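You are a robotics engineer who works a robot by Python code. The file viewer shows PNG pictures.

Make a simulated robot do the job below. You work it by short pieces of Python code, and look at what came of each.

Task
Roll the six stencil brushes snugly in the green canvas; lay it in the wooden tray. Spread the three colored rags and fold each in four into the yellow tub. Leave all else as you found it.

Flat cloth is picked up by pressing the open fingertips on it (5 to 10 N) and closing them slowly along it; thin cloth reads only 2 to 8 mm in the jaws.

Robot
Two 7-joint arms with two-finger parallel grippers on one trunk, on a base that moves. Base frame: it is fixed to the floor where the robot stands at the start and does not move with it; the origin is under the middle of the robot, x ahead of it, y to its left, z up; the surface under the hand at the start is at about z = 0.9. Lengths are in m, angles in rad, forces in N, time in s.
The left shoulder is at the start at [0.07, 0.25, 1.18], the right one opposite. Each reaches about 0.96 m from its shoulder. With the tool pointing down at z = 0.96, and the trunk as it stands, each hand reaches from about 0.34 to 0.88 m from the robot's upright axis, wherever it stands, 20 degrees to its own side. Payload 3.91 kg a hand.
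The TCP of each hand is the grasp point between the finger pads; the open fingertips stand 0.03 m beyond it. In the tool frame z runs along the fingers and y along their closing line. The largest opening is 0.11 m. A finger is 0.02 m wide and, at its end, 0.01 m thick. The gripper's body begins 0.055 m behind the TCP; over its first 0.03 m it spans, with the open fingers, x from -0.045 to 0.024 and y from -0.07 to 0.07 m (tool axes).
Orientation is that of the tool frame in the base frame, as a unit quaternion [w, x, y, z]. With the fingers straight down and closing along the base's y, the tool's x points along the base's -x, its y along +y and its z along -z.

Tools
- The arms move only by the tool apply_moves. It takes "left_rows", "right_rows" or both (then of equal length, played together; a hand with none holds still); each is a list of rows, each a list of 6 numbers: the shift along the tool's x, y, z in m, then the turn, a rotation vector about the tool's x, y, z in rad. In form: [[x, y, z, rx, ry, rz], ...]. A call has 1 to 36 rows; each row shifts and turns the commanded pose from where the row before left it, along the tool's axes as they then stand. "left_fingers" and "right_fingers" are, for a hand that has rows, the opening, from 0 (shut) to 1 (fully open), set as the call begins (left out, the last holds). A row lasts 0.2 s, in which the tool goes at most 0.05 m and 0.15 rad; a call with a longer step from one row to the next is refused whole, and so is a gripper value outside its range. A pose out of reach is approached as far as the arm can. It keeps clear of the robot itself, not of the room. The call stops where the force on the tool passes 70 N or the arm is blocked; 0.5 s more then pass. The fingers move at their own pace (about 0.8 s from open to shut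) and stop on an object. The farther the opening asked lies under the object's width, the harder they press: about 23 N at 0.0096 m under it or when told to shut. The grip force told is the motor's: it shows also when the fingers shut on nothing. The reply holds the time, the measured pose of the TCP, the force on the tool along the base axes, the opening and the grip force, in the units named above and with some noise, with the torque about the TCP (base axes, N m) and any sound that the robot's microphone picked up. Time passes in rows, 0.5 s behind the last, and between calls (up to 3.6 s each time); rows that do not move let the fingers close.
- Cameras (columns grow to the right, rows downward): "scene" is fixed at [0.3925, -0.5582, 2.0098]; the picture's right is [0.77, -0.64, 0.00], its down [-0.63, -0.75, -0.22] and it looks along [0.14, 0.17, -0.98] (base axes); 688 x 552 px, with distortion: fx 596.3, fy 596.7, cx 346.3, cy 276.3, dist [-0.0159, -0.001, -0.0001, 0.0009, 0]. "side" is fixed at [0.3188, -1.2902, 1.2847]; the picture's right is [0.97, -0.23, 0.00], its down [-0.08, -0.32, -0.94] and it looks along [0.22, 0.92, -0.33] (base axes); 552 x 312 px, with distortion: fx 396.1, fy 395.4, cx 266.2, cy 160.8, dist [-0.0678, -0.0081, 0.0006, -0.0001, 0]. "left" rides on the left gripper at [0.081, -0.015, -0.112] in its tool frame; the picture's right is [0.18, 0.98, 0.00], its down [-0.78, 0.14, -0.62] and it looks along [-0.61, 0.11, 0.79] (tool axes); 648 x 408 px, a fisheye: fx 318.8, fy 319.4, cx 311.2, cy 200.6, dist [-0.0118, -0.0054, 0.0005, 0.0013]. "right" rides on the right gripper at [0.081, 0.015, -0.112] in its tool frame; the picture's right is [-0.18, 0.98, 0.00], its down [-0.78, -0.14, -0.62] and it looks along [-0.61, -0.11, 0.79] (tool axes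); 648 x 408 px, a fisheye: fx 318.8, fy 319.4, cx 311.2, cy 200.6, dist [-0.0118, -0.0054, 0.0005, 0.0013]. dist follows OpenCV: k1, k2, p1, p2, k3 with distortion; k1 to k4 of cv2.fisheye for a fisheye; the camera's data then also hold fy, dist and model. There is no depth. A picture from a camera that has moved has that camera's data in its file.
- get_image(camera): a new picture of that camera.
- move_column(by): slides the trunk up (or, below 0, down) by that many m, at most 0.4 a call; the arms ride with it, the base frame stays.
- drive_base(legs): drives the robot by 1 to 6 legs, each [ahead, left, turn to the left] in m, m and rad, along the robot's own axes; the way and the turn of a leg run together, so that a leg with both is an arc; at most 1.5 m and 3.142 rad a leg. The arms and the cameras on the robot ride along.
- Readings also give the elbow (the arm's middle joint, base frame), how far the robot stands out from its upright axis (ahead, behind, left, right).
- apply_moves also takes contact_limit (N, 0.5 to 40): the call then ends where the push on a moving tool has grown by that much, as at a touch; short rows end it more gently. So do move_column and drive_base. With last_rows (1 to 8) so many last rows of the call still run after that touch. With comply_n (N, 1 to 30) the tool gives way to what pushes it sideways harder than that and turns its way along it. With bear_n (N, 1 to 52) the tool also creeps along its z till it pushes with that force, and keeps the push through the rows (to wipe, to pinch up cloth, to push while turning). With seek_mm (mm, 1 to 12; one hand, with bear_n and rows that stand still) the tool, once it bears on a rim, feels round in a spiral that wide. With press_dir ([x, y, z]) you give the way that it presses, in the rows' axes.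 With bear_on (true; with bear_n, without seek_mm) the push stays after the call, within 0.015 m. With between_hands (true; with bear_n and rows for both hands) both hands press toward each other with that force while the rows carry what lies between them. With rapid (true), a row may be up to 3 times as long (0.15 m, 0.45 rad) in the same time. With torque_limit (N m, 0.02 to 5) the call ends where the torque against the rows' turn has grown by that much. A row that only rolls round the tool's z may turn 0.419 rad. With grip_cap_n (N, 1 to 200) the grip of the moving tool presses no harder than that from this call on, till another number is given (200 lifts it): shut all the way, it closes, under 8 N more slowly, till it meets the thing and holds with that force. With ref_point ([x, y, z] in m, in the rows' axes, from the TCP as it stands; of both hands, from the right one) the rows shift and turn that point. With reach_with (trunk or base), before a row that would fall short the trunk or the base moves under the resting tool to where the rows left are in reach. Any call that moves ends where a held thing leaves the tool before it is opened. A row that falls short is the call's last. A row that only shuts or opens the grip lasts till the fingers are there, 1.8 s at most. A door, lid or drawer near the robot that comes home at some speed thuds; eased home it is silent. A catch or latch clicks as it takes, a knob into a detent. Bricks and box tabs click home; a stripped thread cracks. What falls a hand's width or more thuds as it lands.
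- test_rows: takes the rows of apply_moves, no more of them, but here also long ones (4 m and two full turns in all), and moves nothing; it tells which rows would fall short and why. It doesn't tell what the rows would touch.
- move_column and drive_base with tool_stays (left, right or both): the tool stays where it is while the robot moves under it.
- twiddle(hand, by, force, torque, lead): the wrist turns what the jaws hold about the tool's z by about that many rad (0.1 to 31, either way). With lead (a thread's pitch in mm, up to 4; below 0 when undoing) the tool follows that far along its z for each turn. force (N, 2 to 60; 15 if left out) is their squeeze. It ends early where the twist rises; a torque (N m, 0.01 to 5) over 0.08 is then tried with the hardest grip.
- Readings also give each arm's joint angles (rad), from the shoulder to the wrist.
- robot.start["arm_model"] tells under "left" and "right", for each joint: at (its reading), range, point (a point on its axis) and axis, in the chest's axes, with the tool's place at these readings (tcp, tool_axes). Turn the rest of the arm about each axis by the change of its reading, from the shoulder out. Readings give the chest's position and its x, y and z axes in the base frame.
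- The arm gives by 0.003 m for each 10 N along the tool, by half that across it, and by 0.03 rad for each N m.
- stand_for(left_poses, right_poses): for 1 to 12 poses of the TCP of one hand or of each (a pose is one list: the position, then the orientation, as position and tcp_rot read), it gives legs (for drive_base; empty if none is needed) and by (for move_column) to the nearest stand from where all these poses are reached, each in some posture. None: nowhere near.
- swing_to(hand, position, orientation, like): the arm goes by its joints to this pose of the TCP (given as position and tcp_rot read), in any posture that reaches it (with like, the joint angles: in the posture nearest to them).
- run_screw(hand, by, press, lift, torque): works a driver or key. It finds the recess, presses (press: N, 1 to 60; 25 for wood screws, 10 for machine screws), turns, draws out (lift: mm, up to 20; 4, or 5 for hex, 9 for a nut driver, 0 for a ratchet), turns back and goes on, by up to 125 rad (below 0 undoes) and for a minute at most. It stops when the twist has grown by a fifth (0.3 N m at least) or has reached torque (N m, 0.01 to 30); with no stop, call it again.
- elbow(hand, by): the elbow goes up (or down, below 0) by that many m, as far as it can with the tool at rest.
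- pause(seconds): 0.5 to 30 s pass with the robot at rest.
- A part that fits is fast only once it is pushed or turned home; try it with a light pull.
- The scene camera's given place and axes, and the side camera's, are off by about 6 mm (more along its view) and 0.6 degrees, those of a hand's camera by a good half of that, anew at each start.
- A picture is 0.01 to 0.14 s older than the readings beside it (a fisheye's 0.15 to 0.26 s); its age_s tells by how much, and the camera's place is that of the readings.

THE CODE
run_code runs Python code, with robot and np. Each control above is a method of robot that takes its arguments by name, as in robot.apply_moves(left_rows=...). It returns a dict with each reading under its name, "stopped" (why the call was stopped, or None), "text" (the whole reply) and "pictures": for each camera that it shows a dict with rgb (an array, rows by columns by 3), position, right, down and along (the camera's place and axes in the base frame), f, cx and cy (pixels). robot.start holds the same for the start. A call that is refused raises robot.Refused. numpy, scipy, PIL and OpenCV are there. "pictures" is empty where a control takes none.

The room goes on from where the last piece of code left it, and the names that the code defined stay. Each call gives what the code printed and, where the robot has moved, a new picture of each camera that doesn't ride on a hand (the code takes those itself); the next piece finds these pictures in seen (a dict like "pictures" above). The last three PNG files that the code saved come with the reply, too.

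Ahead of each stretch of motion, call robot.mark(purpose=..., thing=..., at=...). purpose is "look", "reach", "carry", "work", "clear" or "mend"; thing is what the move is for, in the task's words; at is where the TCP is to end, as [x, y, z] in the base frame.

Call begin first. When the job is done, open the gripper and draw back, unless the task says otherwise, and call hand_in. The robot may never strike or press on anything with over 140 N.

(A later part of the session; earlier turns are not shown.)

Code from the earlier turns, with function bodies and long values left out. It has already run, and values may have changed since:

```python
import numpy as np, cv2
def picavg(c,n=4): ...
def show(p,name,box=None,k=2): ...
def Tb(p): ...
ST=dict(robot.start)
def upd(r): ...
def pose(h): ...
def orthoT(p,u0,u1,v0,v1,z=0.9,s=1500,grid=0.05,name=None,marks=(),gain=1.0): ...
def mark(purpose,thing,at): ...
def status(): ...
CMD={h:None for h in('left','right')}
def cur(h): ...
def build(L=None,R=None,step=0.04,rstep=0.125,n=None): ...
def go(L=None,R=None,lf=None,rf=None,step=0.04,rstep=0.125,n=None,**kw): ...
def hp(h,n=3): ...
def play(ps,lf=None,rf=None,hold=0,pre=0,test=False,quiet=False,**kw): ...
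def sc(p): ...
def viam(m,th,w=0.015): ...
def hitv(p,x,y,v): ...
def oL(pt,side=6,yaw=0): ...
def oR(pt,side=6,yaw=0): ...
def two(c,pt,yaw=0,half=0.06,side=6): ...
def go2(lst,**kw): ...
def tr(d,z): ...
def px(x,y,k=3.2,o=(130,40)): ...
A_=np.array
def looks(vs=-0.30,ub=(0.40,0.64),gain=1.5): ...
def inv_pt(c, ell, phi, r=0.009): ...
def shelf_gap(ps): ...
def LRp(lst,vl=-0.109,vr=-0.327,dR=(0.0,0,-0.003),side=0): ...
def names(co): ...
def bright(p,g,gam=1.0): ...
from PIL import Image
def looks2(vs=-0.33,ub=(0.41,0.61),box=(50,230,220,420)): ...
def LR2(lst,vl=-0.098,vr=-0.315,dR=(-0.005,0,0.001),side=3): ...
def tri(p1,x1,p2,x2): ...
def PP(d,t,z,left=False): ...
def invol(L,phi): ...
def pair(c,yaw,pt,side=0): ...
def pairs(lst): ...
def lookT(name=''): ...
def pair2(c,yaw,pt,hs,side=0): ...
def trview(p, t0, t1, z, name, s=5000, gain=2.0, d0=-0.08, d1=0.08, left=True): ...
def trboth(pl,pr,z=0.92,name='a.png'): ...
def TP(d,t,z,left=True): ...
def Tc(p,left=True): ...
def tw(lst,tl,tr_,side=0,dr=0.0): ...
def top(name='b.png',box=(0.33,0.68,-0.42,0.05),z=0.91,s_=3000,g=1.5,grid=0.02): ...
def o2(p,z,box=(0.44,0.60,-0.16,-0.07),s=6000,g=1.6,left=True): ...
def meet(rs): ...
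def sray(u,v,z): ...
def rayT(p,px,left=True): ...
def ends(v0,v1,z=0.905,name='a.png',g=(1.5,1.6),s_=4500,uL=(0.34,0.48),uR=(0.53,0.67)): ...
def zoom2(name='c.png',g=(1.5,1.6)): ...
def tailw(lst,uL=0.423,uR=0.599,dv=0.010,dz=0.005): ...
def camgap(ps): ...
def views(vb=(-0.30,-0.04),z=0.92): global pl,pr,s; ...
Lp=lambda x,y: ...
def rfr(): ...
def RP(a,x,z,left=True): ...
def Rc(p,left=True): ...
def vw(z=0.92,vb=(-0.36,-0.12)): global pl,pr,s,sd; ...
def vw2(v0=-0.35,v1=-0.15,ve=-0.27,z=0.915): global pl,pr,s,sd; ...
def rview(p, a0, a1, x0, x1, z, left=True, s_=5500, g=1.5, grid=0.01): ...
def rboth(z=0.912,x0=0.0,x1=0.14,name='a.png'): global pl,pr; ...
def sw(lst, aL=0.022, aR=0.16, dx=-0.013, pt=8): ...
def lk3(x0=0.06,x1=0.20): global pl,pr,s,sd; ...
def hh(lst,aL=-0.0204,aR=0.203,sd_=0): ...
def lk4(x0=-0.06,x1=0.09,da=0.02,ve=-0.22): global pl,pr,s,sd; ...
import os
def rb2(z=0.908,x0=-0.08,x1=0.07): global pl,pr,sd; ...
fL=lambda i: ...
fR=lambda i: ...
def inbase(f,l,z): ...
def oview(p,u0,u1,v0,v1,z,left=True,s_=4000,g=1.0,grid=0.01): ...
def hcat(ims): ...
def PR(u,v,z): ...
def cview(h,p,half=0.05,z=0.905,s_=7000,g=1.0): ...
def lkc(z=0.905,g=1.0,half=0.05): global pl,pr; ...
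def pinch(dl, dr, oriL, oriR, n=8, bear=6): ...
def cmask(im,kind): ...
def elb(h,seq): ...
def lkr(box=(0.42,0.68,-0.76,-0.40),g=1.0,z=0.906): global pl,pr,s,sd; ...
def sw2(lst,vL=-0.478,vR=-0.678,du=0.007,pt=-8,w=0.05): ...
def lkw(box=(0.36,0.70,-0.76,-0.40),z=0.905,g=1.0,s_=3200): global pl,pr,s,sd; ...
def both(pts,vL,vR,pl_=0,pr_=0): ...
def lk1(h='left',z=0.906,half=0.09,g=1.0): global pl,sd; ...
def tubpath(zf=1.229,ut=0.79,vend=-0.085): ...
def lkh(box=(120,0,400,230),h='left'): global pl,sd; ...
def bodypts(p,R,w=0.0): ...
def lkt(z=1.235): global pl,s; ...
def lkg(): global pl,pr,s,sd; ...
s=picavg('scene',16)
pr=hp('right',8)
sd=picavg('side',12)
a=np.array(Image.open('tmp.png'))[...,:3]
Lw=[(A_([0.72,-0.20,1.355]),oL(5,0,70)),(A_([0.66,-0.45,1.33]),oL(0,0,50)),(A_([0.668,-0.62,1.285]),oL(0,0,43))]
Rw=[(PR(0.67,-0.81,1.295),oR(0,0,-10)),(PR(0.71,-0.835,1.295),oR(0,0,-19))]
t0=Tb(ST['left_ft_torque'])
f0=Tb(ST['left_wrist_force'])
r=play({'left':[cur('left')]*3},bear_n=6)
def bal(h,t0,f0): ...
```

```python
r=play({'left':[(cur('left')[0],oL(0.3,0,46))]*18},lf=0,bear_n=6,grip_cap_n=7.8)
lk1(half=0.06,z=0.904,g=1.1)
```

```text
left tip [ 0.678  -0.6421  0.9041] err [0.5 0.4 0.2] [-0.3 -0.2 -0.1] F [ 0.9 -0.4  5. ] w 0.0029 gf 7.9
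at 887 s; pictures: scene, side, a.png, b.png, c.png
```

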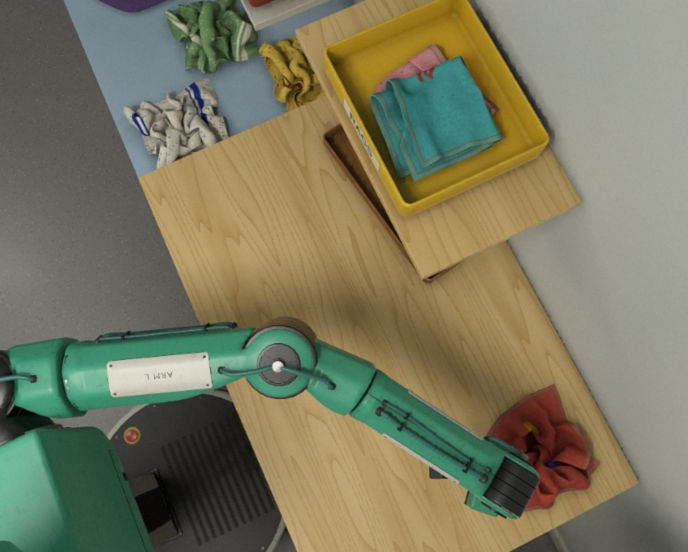

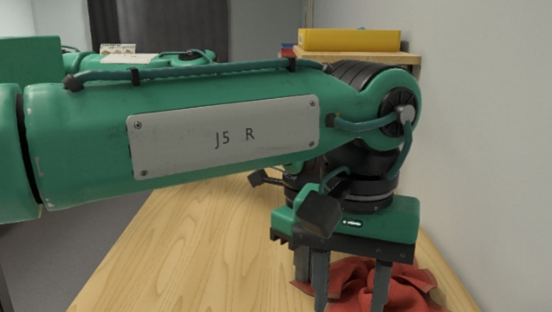

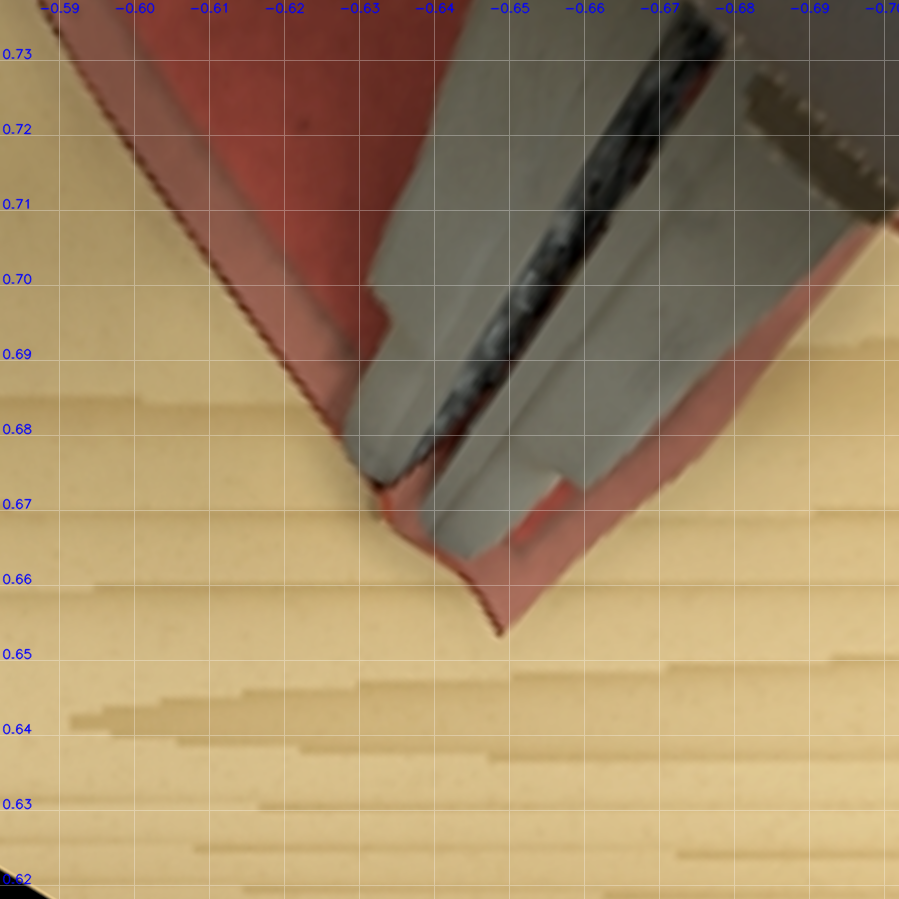

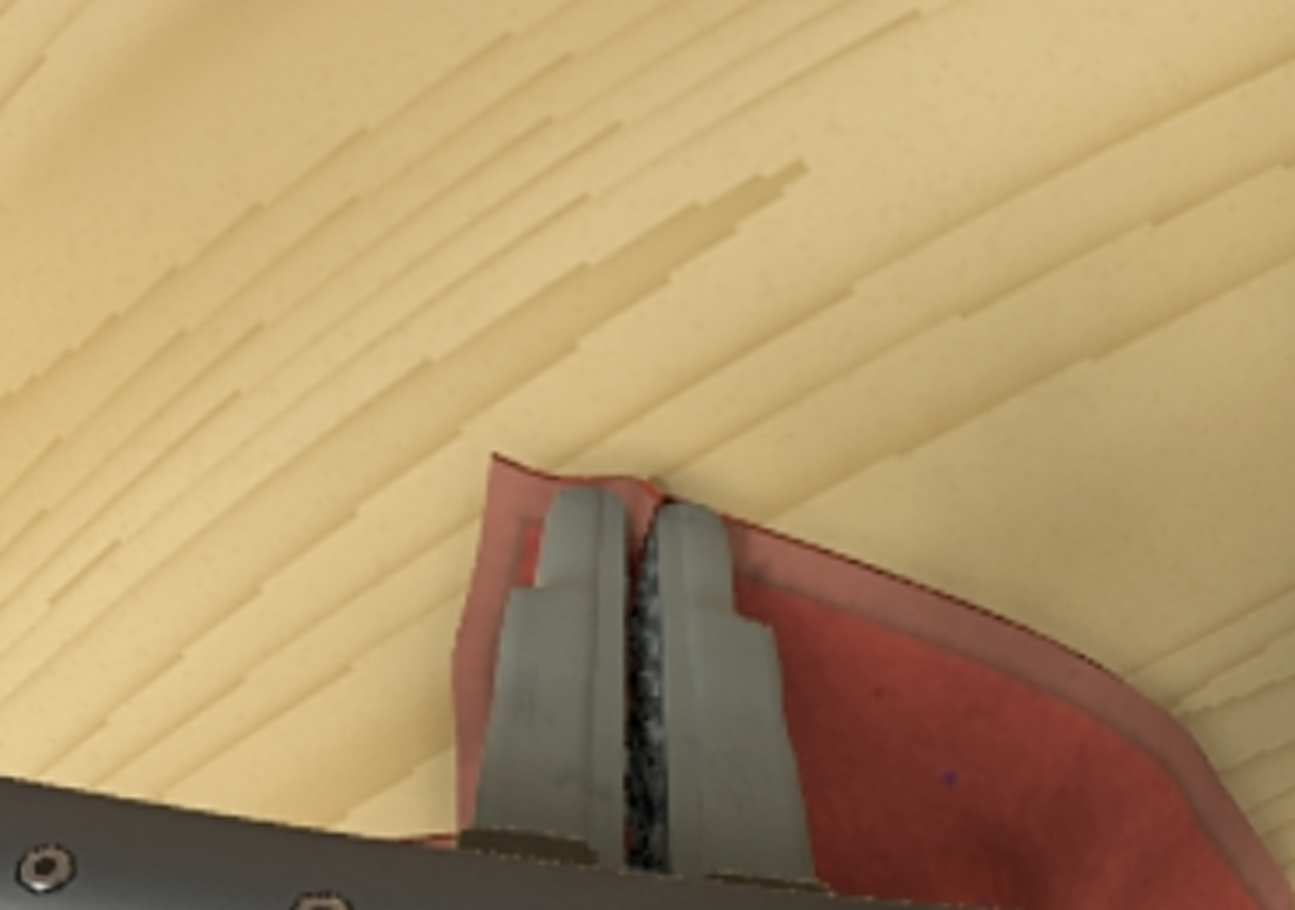

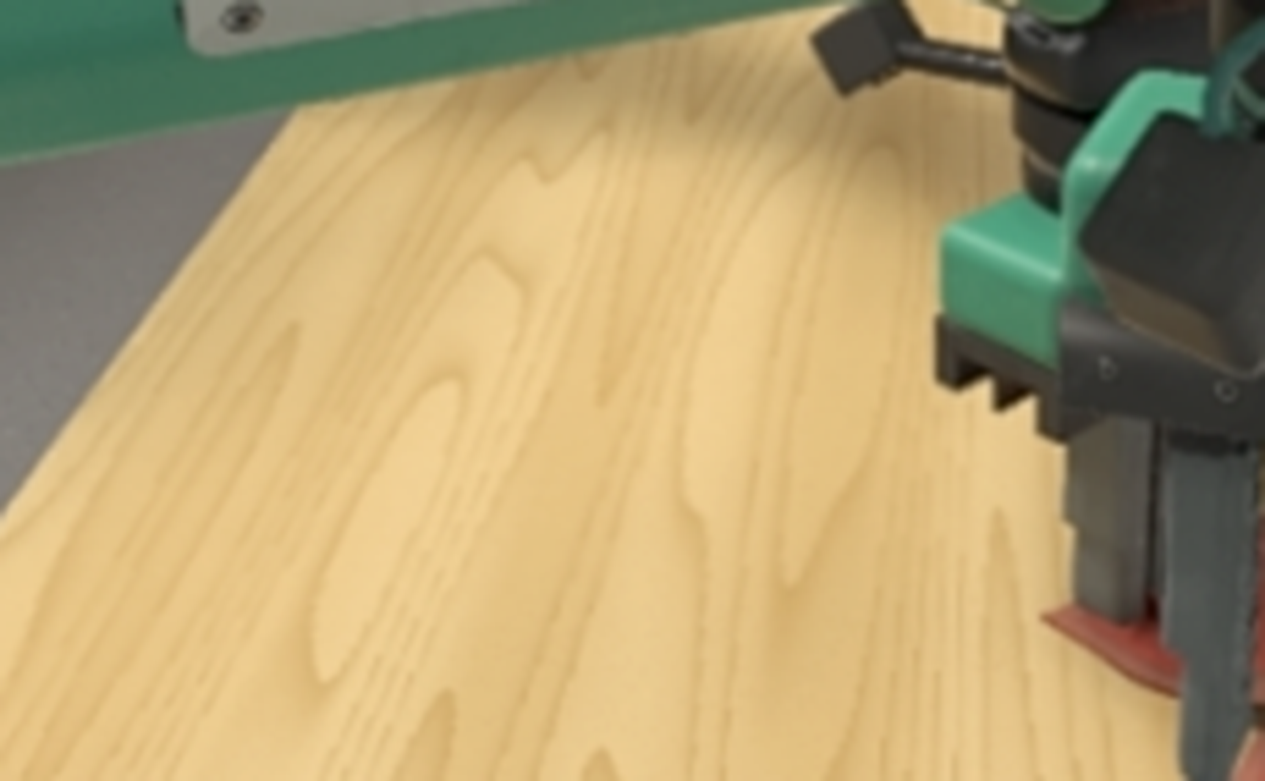

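```python
mark('reach','red rag corner',[0.726,-0.719,0.935])
Lw=[(A_([0.676,-0.625,0.935]),oL(0,0,38)),(A_([0.672,-0.55,0.96]),oL(0,0,10)),(A_([0.672,-0.545,0.96]),oL(0,0,8))]
Rw=[(PR(0.715,-0.815,0.99),oR(0,0,-19)),(PR(0.724,-0.735,0.965),oR(0,0,-19)),(PR(0.725,-0.722,0.945),oR(0,0,-19))]
rows,ps=build(Lw,Rw,0.02)
print(len(ps['left']),[round(float(np.linalg.norm((a[0]-b[0])[:2])),3) for a,b in zip(ps['left'],ps['right'])])
play(ps,lf=0,grip_cap_n=200)
lkc(0.905,half=0.075,g=1.1); s=top('c.png',(0.60,0.92,-0.78,-0.48),0.905,2800,1.3)
```

```text
8 [0.193, 0.186, 0.179, 0.174, 0.174, 0.176, 0.181, 0.184]
left tip [ 0.6718 -0.5453  0.9577] err [-0.2 -0.3 -2.3] [0.3 0.1 0.2] F [-0.2 -0.4  0.3] w 0.0026 gf 22.5
right tip [ 0.7226 -0.7209  0.9423] err [0.6 1.1 0.3] [-0.  -0.2 -0. ] F [-0.3  0.7  0.2] w 0.0454 gf 0.1
at 890 s; pictures: scene, side, a.png, b.png, c.png
```

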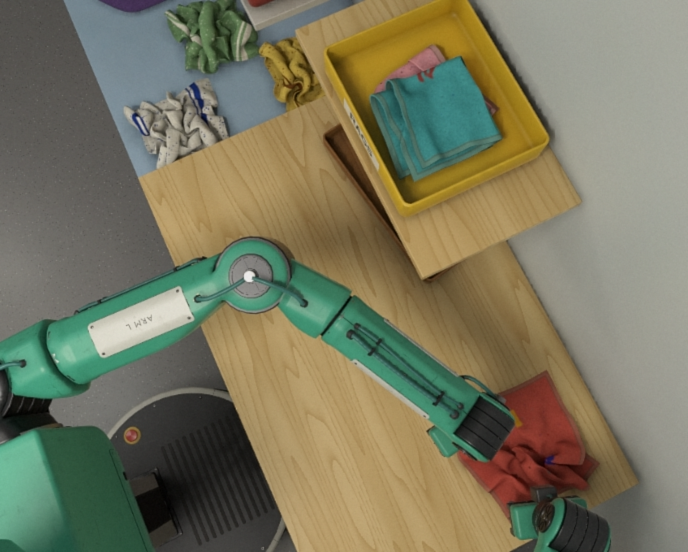

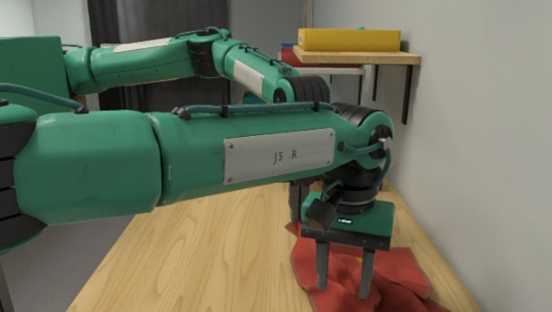

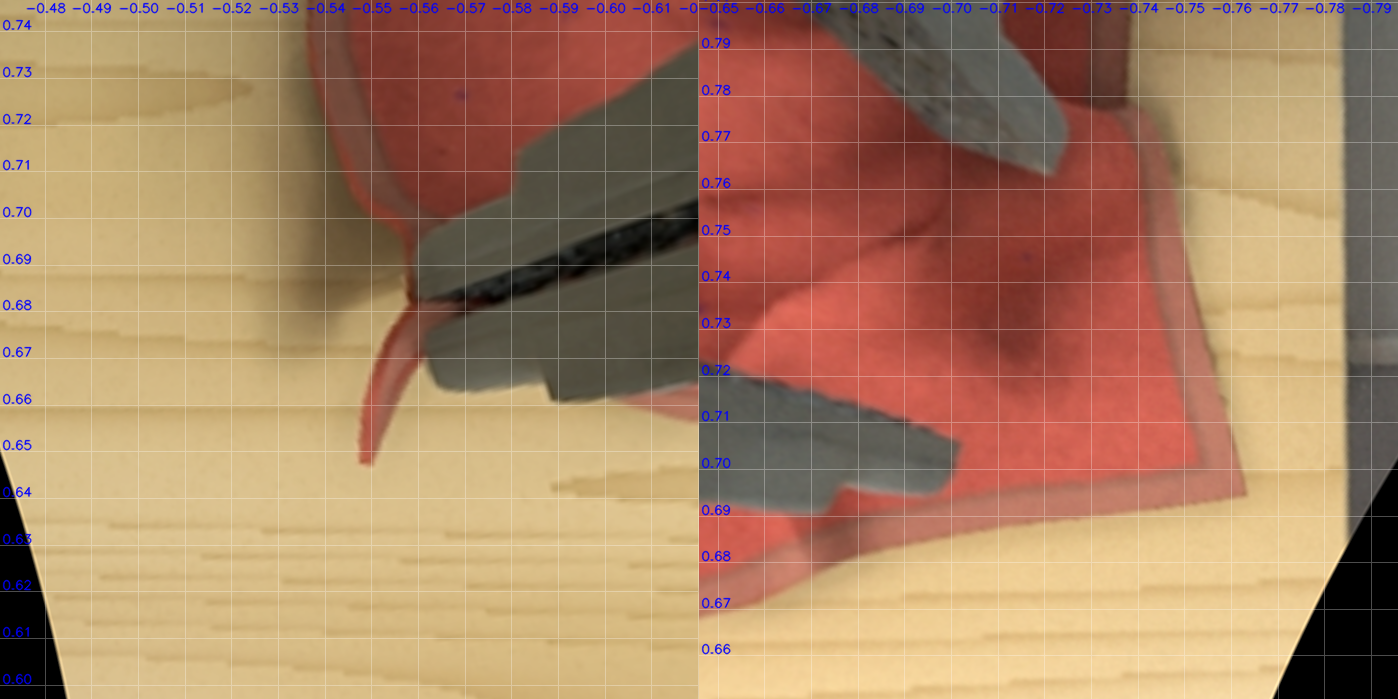

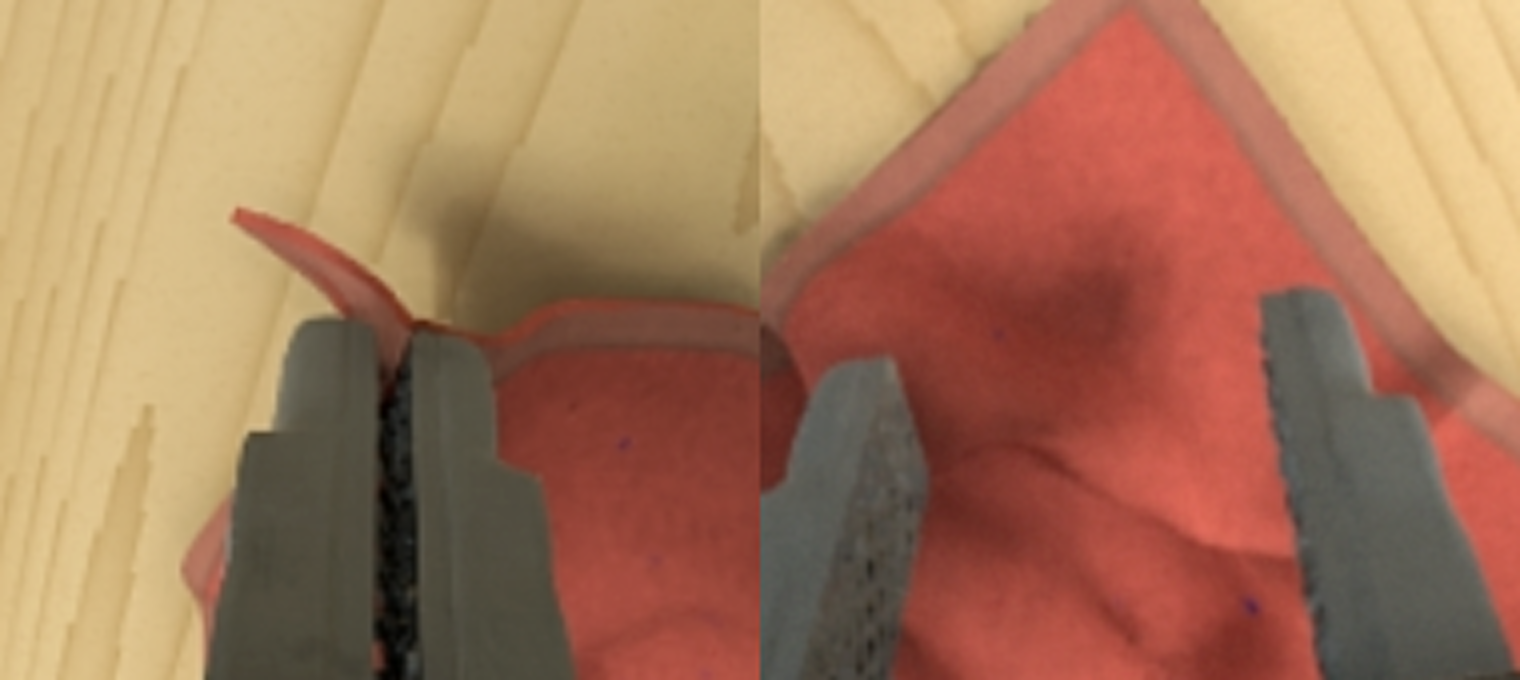

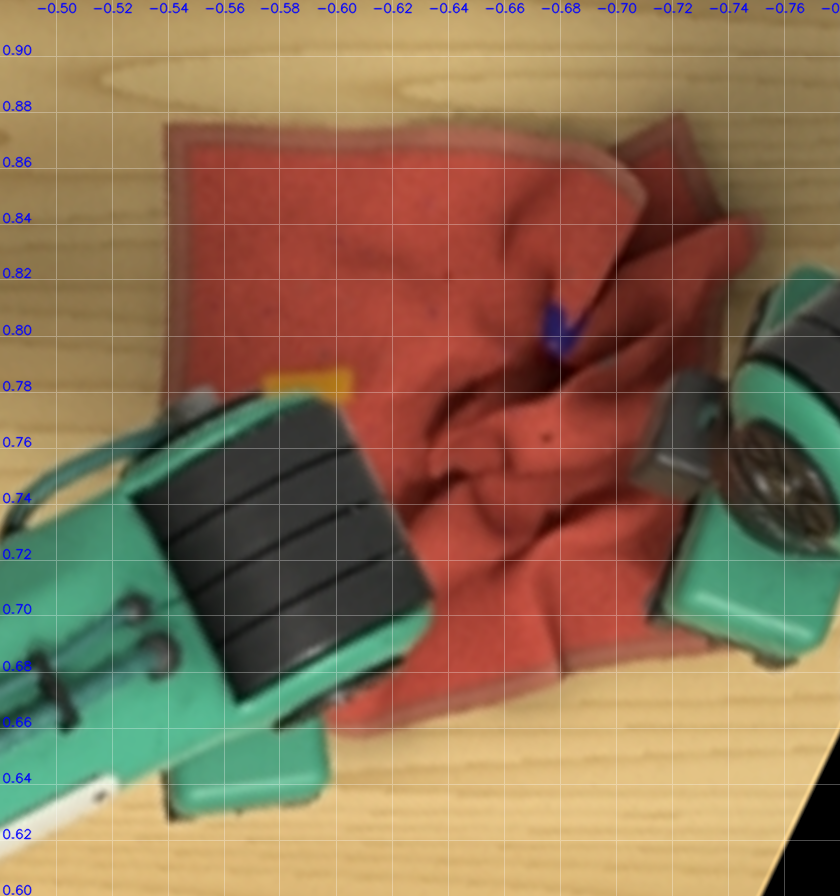

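```python
mark('reach','red rag corner',[0.716,-0.743,0.932])
go(R=[(PR(0.720,-0.741,0.928),oR(0.3,0,5)),(PR(0.7192,-0.743,0.9062),oR(0.3,0,10))],step=0.012,rstep=0.12)
t0=Tb(ST['right_ft_torque']); f0=Tb(ST['right_wrist_force'])
r=play({'right':[cur('right')]*3},bear_n=6)
m=bal('right',t0,f0)
lkc(0.904,half=0.06,g=1.1)
```

```text
right tip [ 0.7161 -0.743   0.9034] err [-0.1  0.   0.2] [ 0.2 -0.1  0.1] F [-0.2  0.1  0.7] w 0.0454 gf 0.1
right tip [ 0.7166 -0.7427  0.9021] err [ 0.5  0.2 -1.3] [-0.1 -0.4 -0.1] F [-1.8  0.3  6.3] w 0.0451 gf 0.0
right moment 0.147 N 5.6 offset 0.0262
at 893 s; pictures: scene, side, a.png, b.png
```

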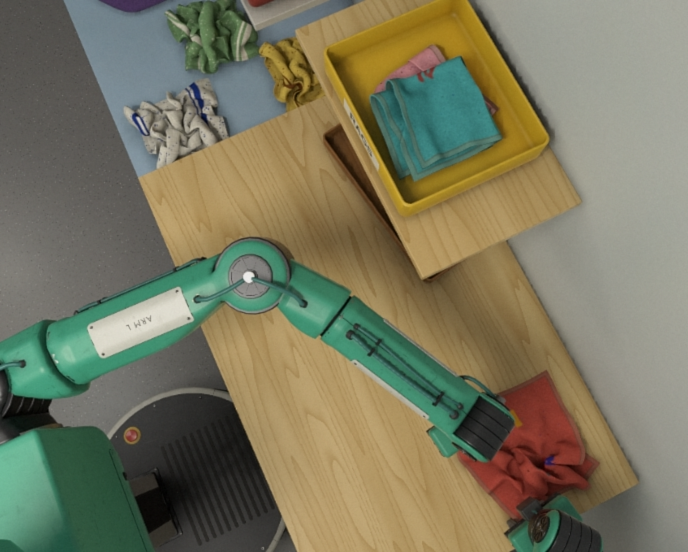

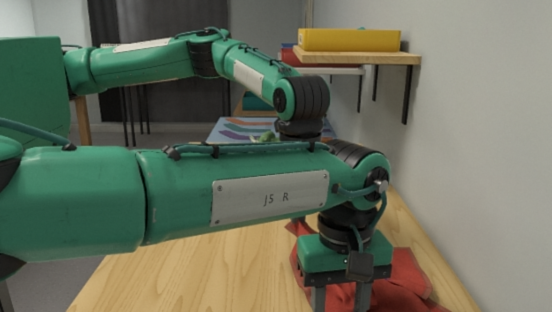

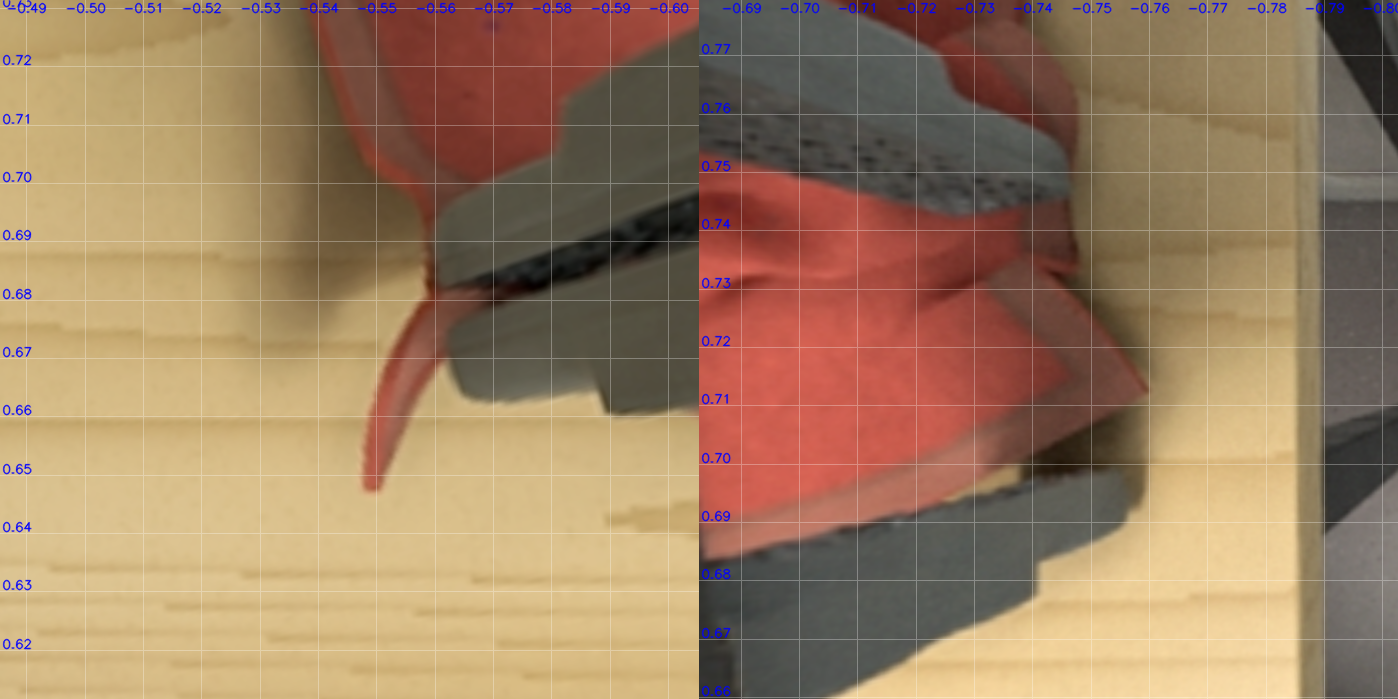

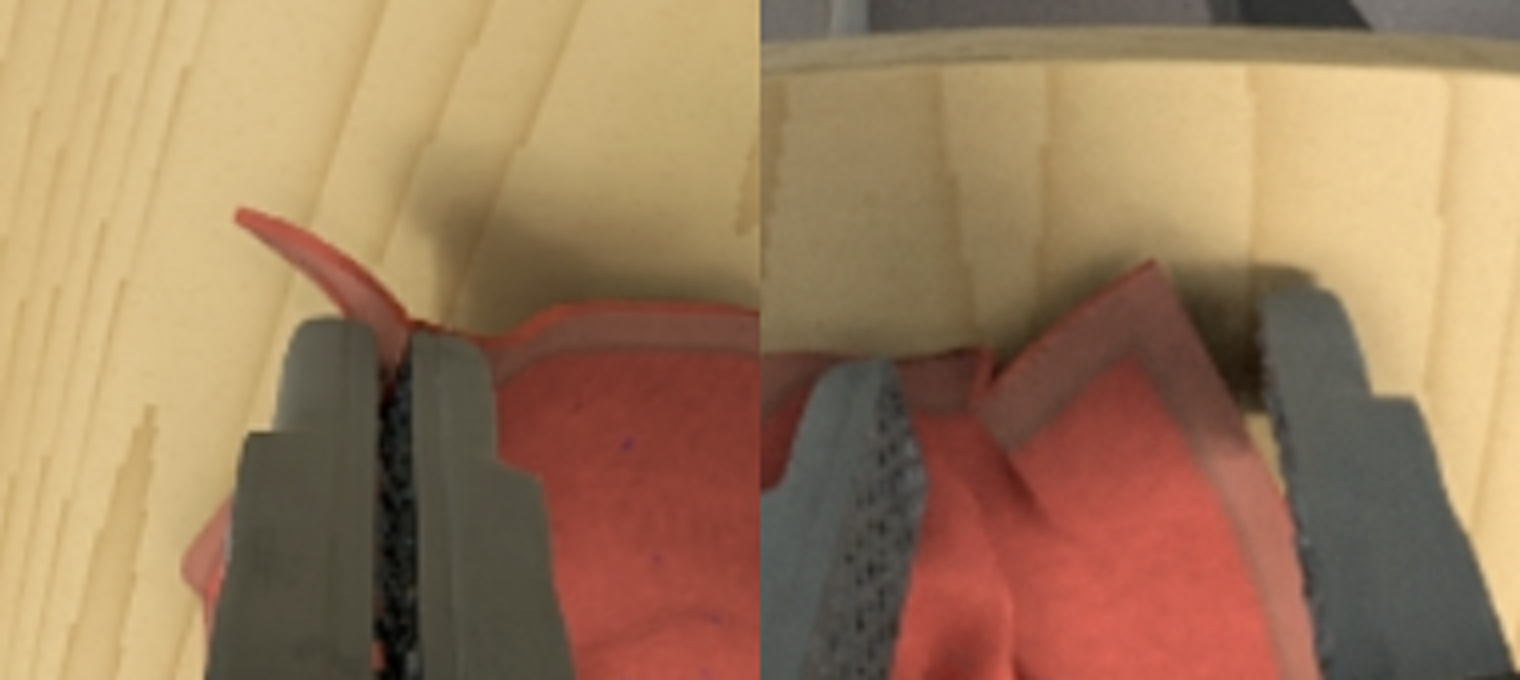

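```python
r=play({'right':[(cur('right')[0],oR(-1.2,0,10))]*18},rf=0,bear_n=6,grip_cap_n=7.8)
m=bal('right',t0,f0)
lkc(0.904,half=0.06,g=1.1)
```

```text
right tip [ 0.716  -0.7432  0.9023] err [-0.6 -0.4  0.2] [0.1 0.  0. ] F [-0.4 -0.1  6.1] w 0.003 gf 10.1
right moment 0.024 N 5.4 offset 0.0044
at 896 s; pictures: scene, side, a.png, b.png
```

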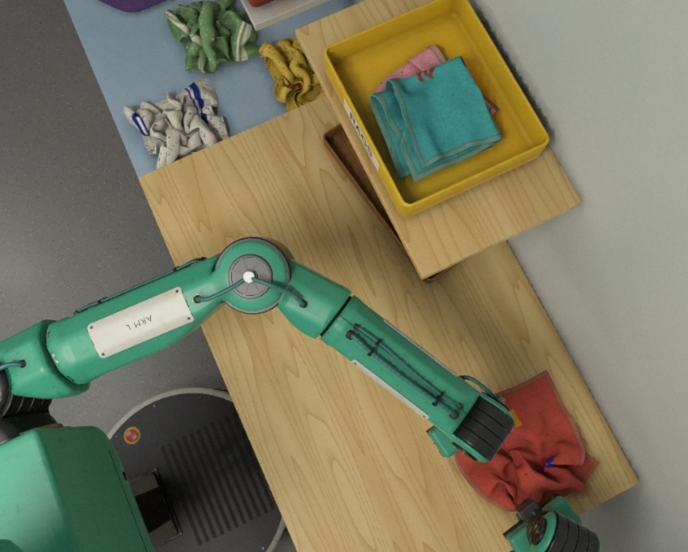

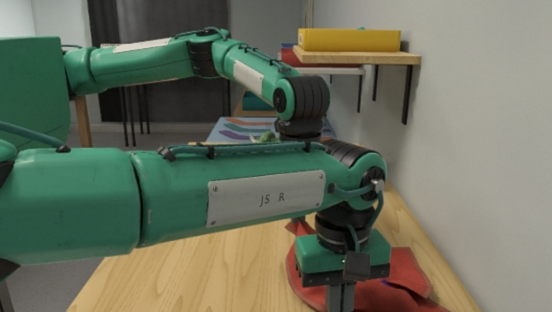

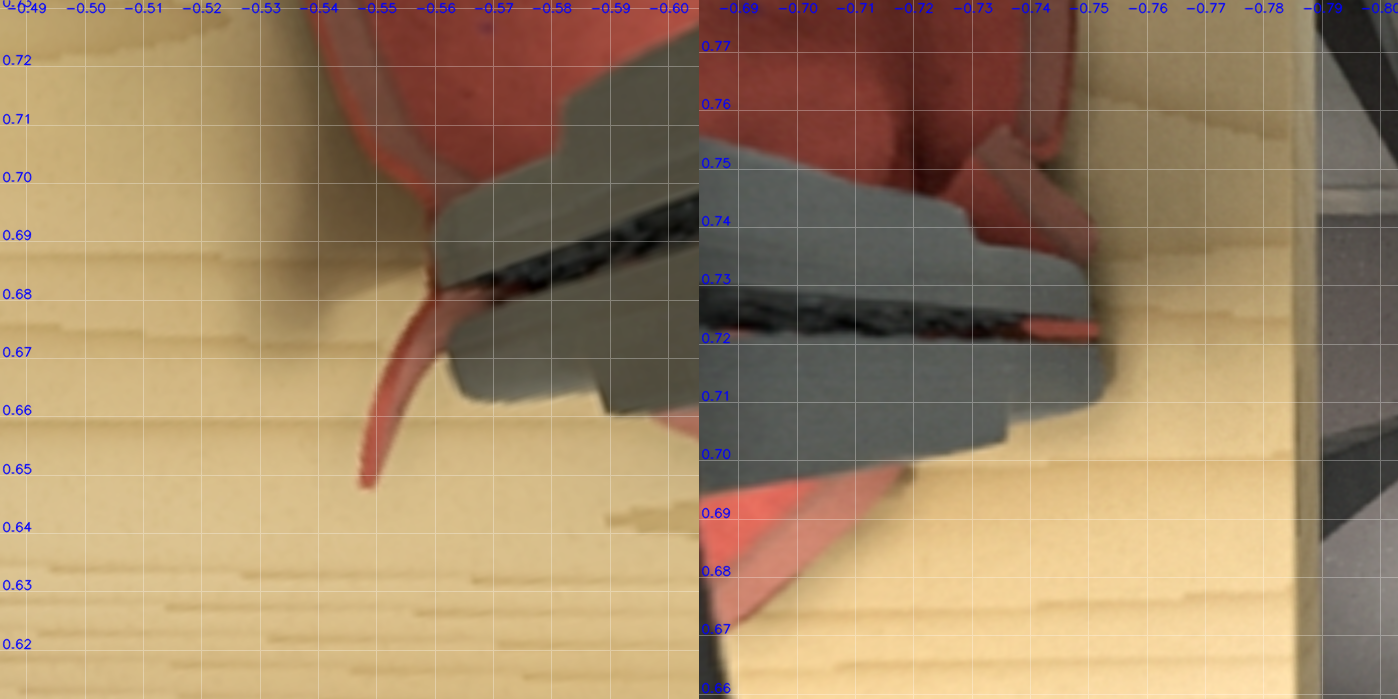

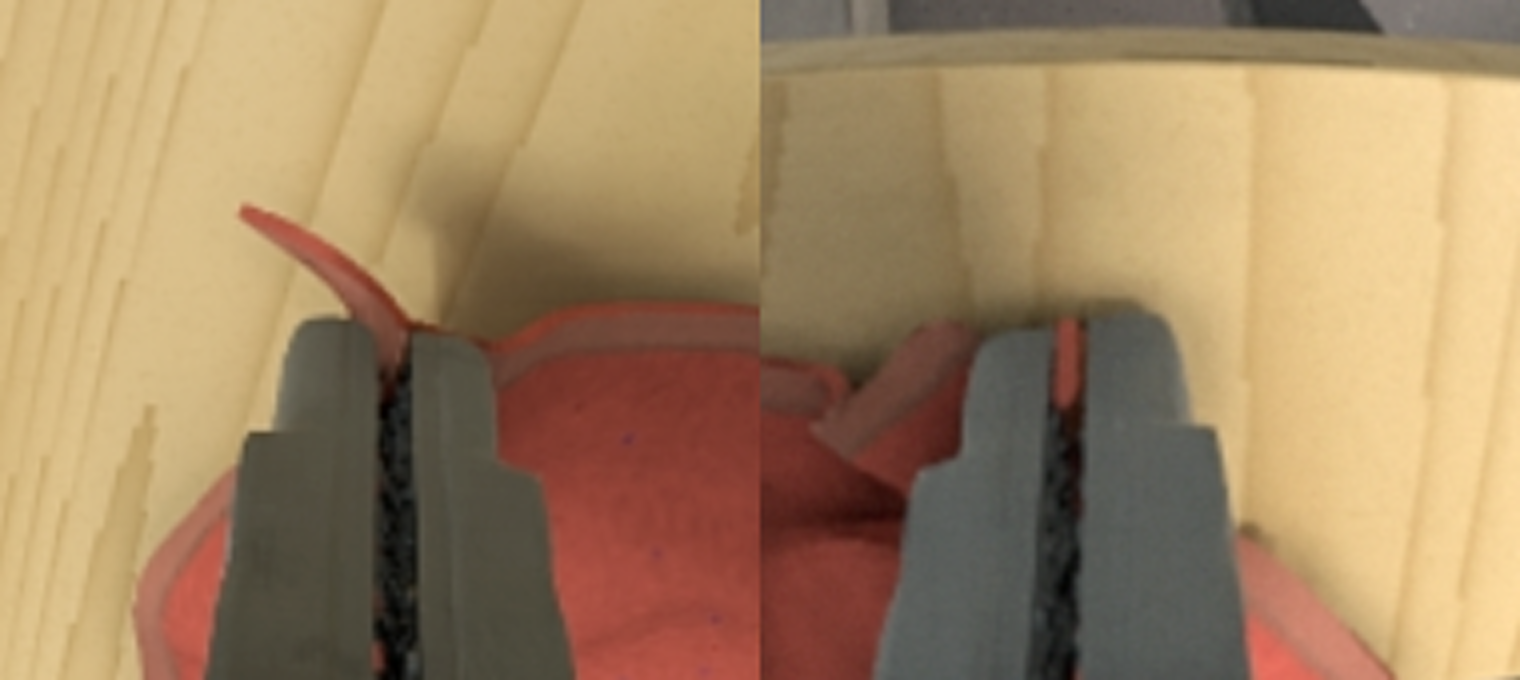

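```python
mark('work','red rag',[0.655,-0.447,1.19])
Lw=[(A_([0.665,-0.525,1.0]),oL(0,0,5)),(A_([0.657,-0.478,1.09]),oL(0,0,0)),(A_([0.655,-0.447,1.165]),oL(0,0,0))]
Rw=[(PR(0.70,-0.735,0.965),oR(0,0,7)),(PR(0.667,-0.703,1.08),oR(0,0,2)),(PR(0.655,-0.682,1.165),oR(0,0,0))]
rows,ps=build(Lw,Rw,0.025)
print([round(float(np.linalg.norm(a[0]-b[0])),3) for a,b in zip(ps['left'],ps['right'])]); elb('left',Lw);elb('right',Rw)
play(ps,lf=0,rf=0,grip_cap_n=200,hold=3)
lkg()
```

```text
[0.212, 0.216, 0.219, 0.222, 0.224, 0.226, 0.228, 0.229, 0.231, 0.233, 0.234, 0.235]
left [ 1.77  0.06 -1.77  1.17  1.83 -1.48 -0.4 ] 0.0 elb [ 0.48 -0.21  1.25] wr [ 0.67 -0.53  1.22] dcam 0.98
left [ 1.89  0.17 -1.71  1.25  1.89 -1.6  -0.5 ] 0.0 elb [ 0.46 -0.16  1.29] wr [ 0.66 -0.48  1.31] dcam 1.02
left [ 1.98  0.21 -1.66  1.22  1.95 -1.71 -0.56] 0.0 elb [ 0.45 -0.15  1.33] wr [ 0.66 -0.45  1.39] dcam 1.04
right [ 1.66  0.7  -1.69  1.4   1.65 -1.52 -1.01] 0.0 elb [ 0.4  -0.95  1.2 ] wr [ 0.7  -0.74  1.18] dcam 0.33
right [ 1.82  0.69 -1.63  1.48  1.75 -1.69 -0.81] 0.0 elb [ 0.39 -0.95  1.25] wr [ 0.66 -0.7   1.3 ] dcam 0.32
right [ 1.93  0.64 -1.58  1.43  1.83 -1.81 -0.75] 0.0 elb [ 0.39 -0.93  1.29] wr [ 0.65 -0.68  1.38] dcam 0.34
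left tip [ 0.6559 -0.446   1.1651] err [0.9 1.  0.1] [ 0.1 -0.1 -0.3] F [ 0.  -0.5  0.1] w 0.0026 gf 23.6
right tip [ 0.6537 -0.6805  1.1584] err [ 1.7  1.5 -3.6] [-0.4  0.3  0.4] F [-0.7  0.6 -0.2] w 0.0029 gf 9.0
at 901 s; pictures: scene, side, c.png, a.png
```

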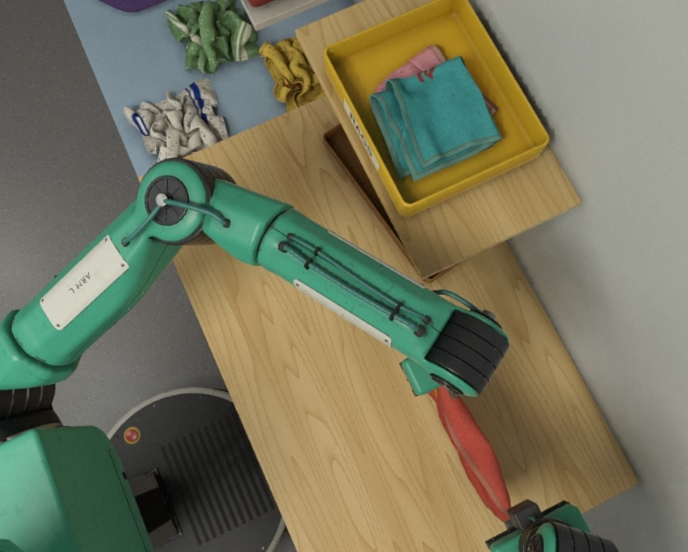

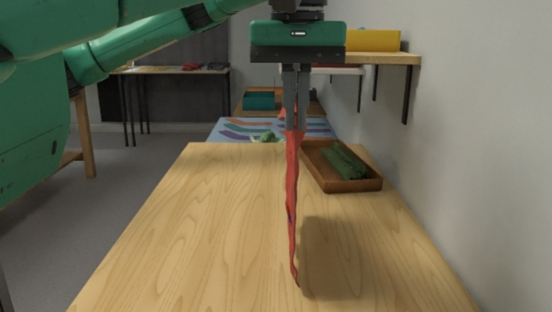

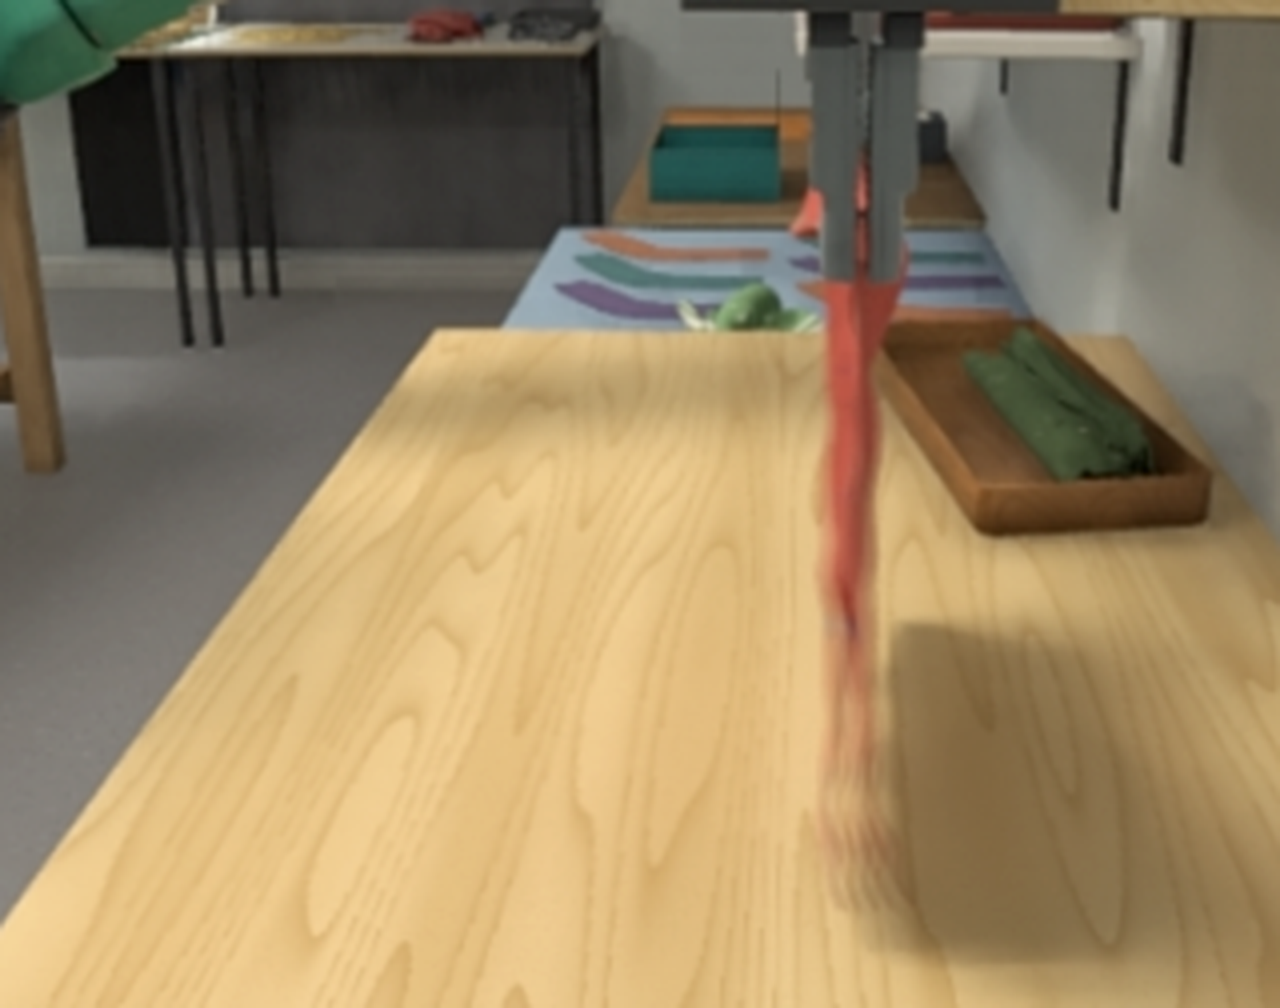

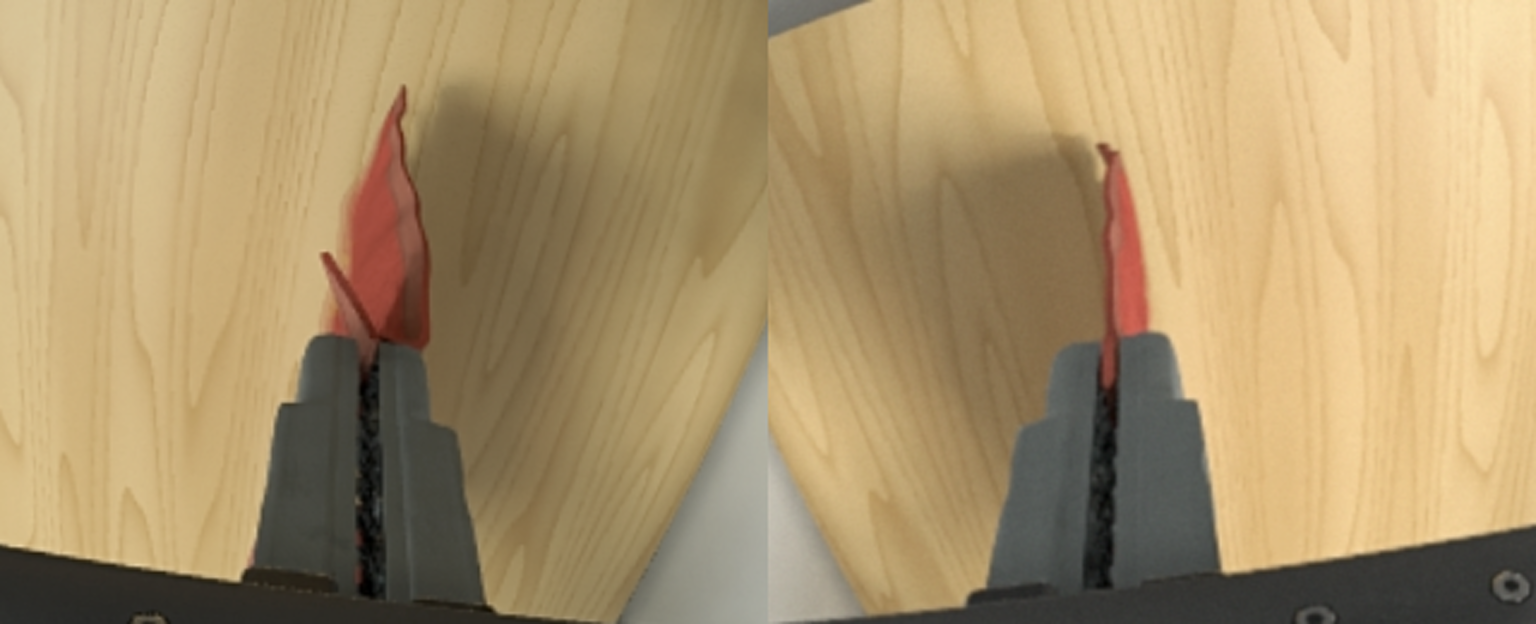

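```python
mark('work','red rag',[0.43,-0.44,0.94])
vL,vR=-0.440,-0.681
go(**both([(0.652,1.143),(0.61,1.10),(0.505,1.005)],vL,vR),step=0.016,hold=1)
lkw((0.38,0.72,-0.74,-0.38),s_=2800)
```

```text
left tip [ 0.5046 -0.4417  1.0044] err [-0.4 -1.7 -0.6] [-0.3  0.2  0.2] F [ 0.  -0.4  0.1] w 0.0026 gf 23.6
right tip [ 0.502  -0.6804  1.0024] err [-0.   0.6  0.4] [ 0.1  0.3 -0.5] F [-0.6  0.8  0.1] w 0.0029 gf 9.7
at 905 s; pictures: scene, side, a.png, b.png, c.png
```

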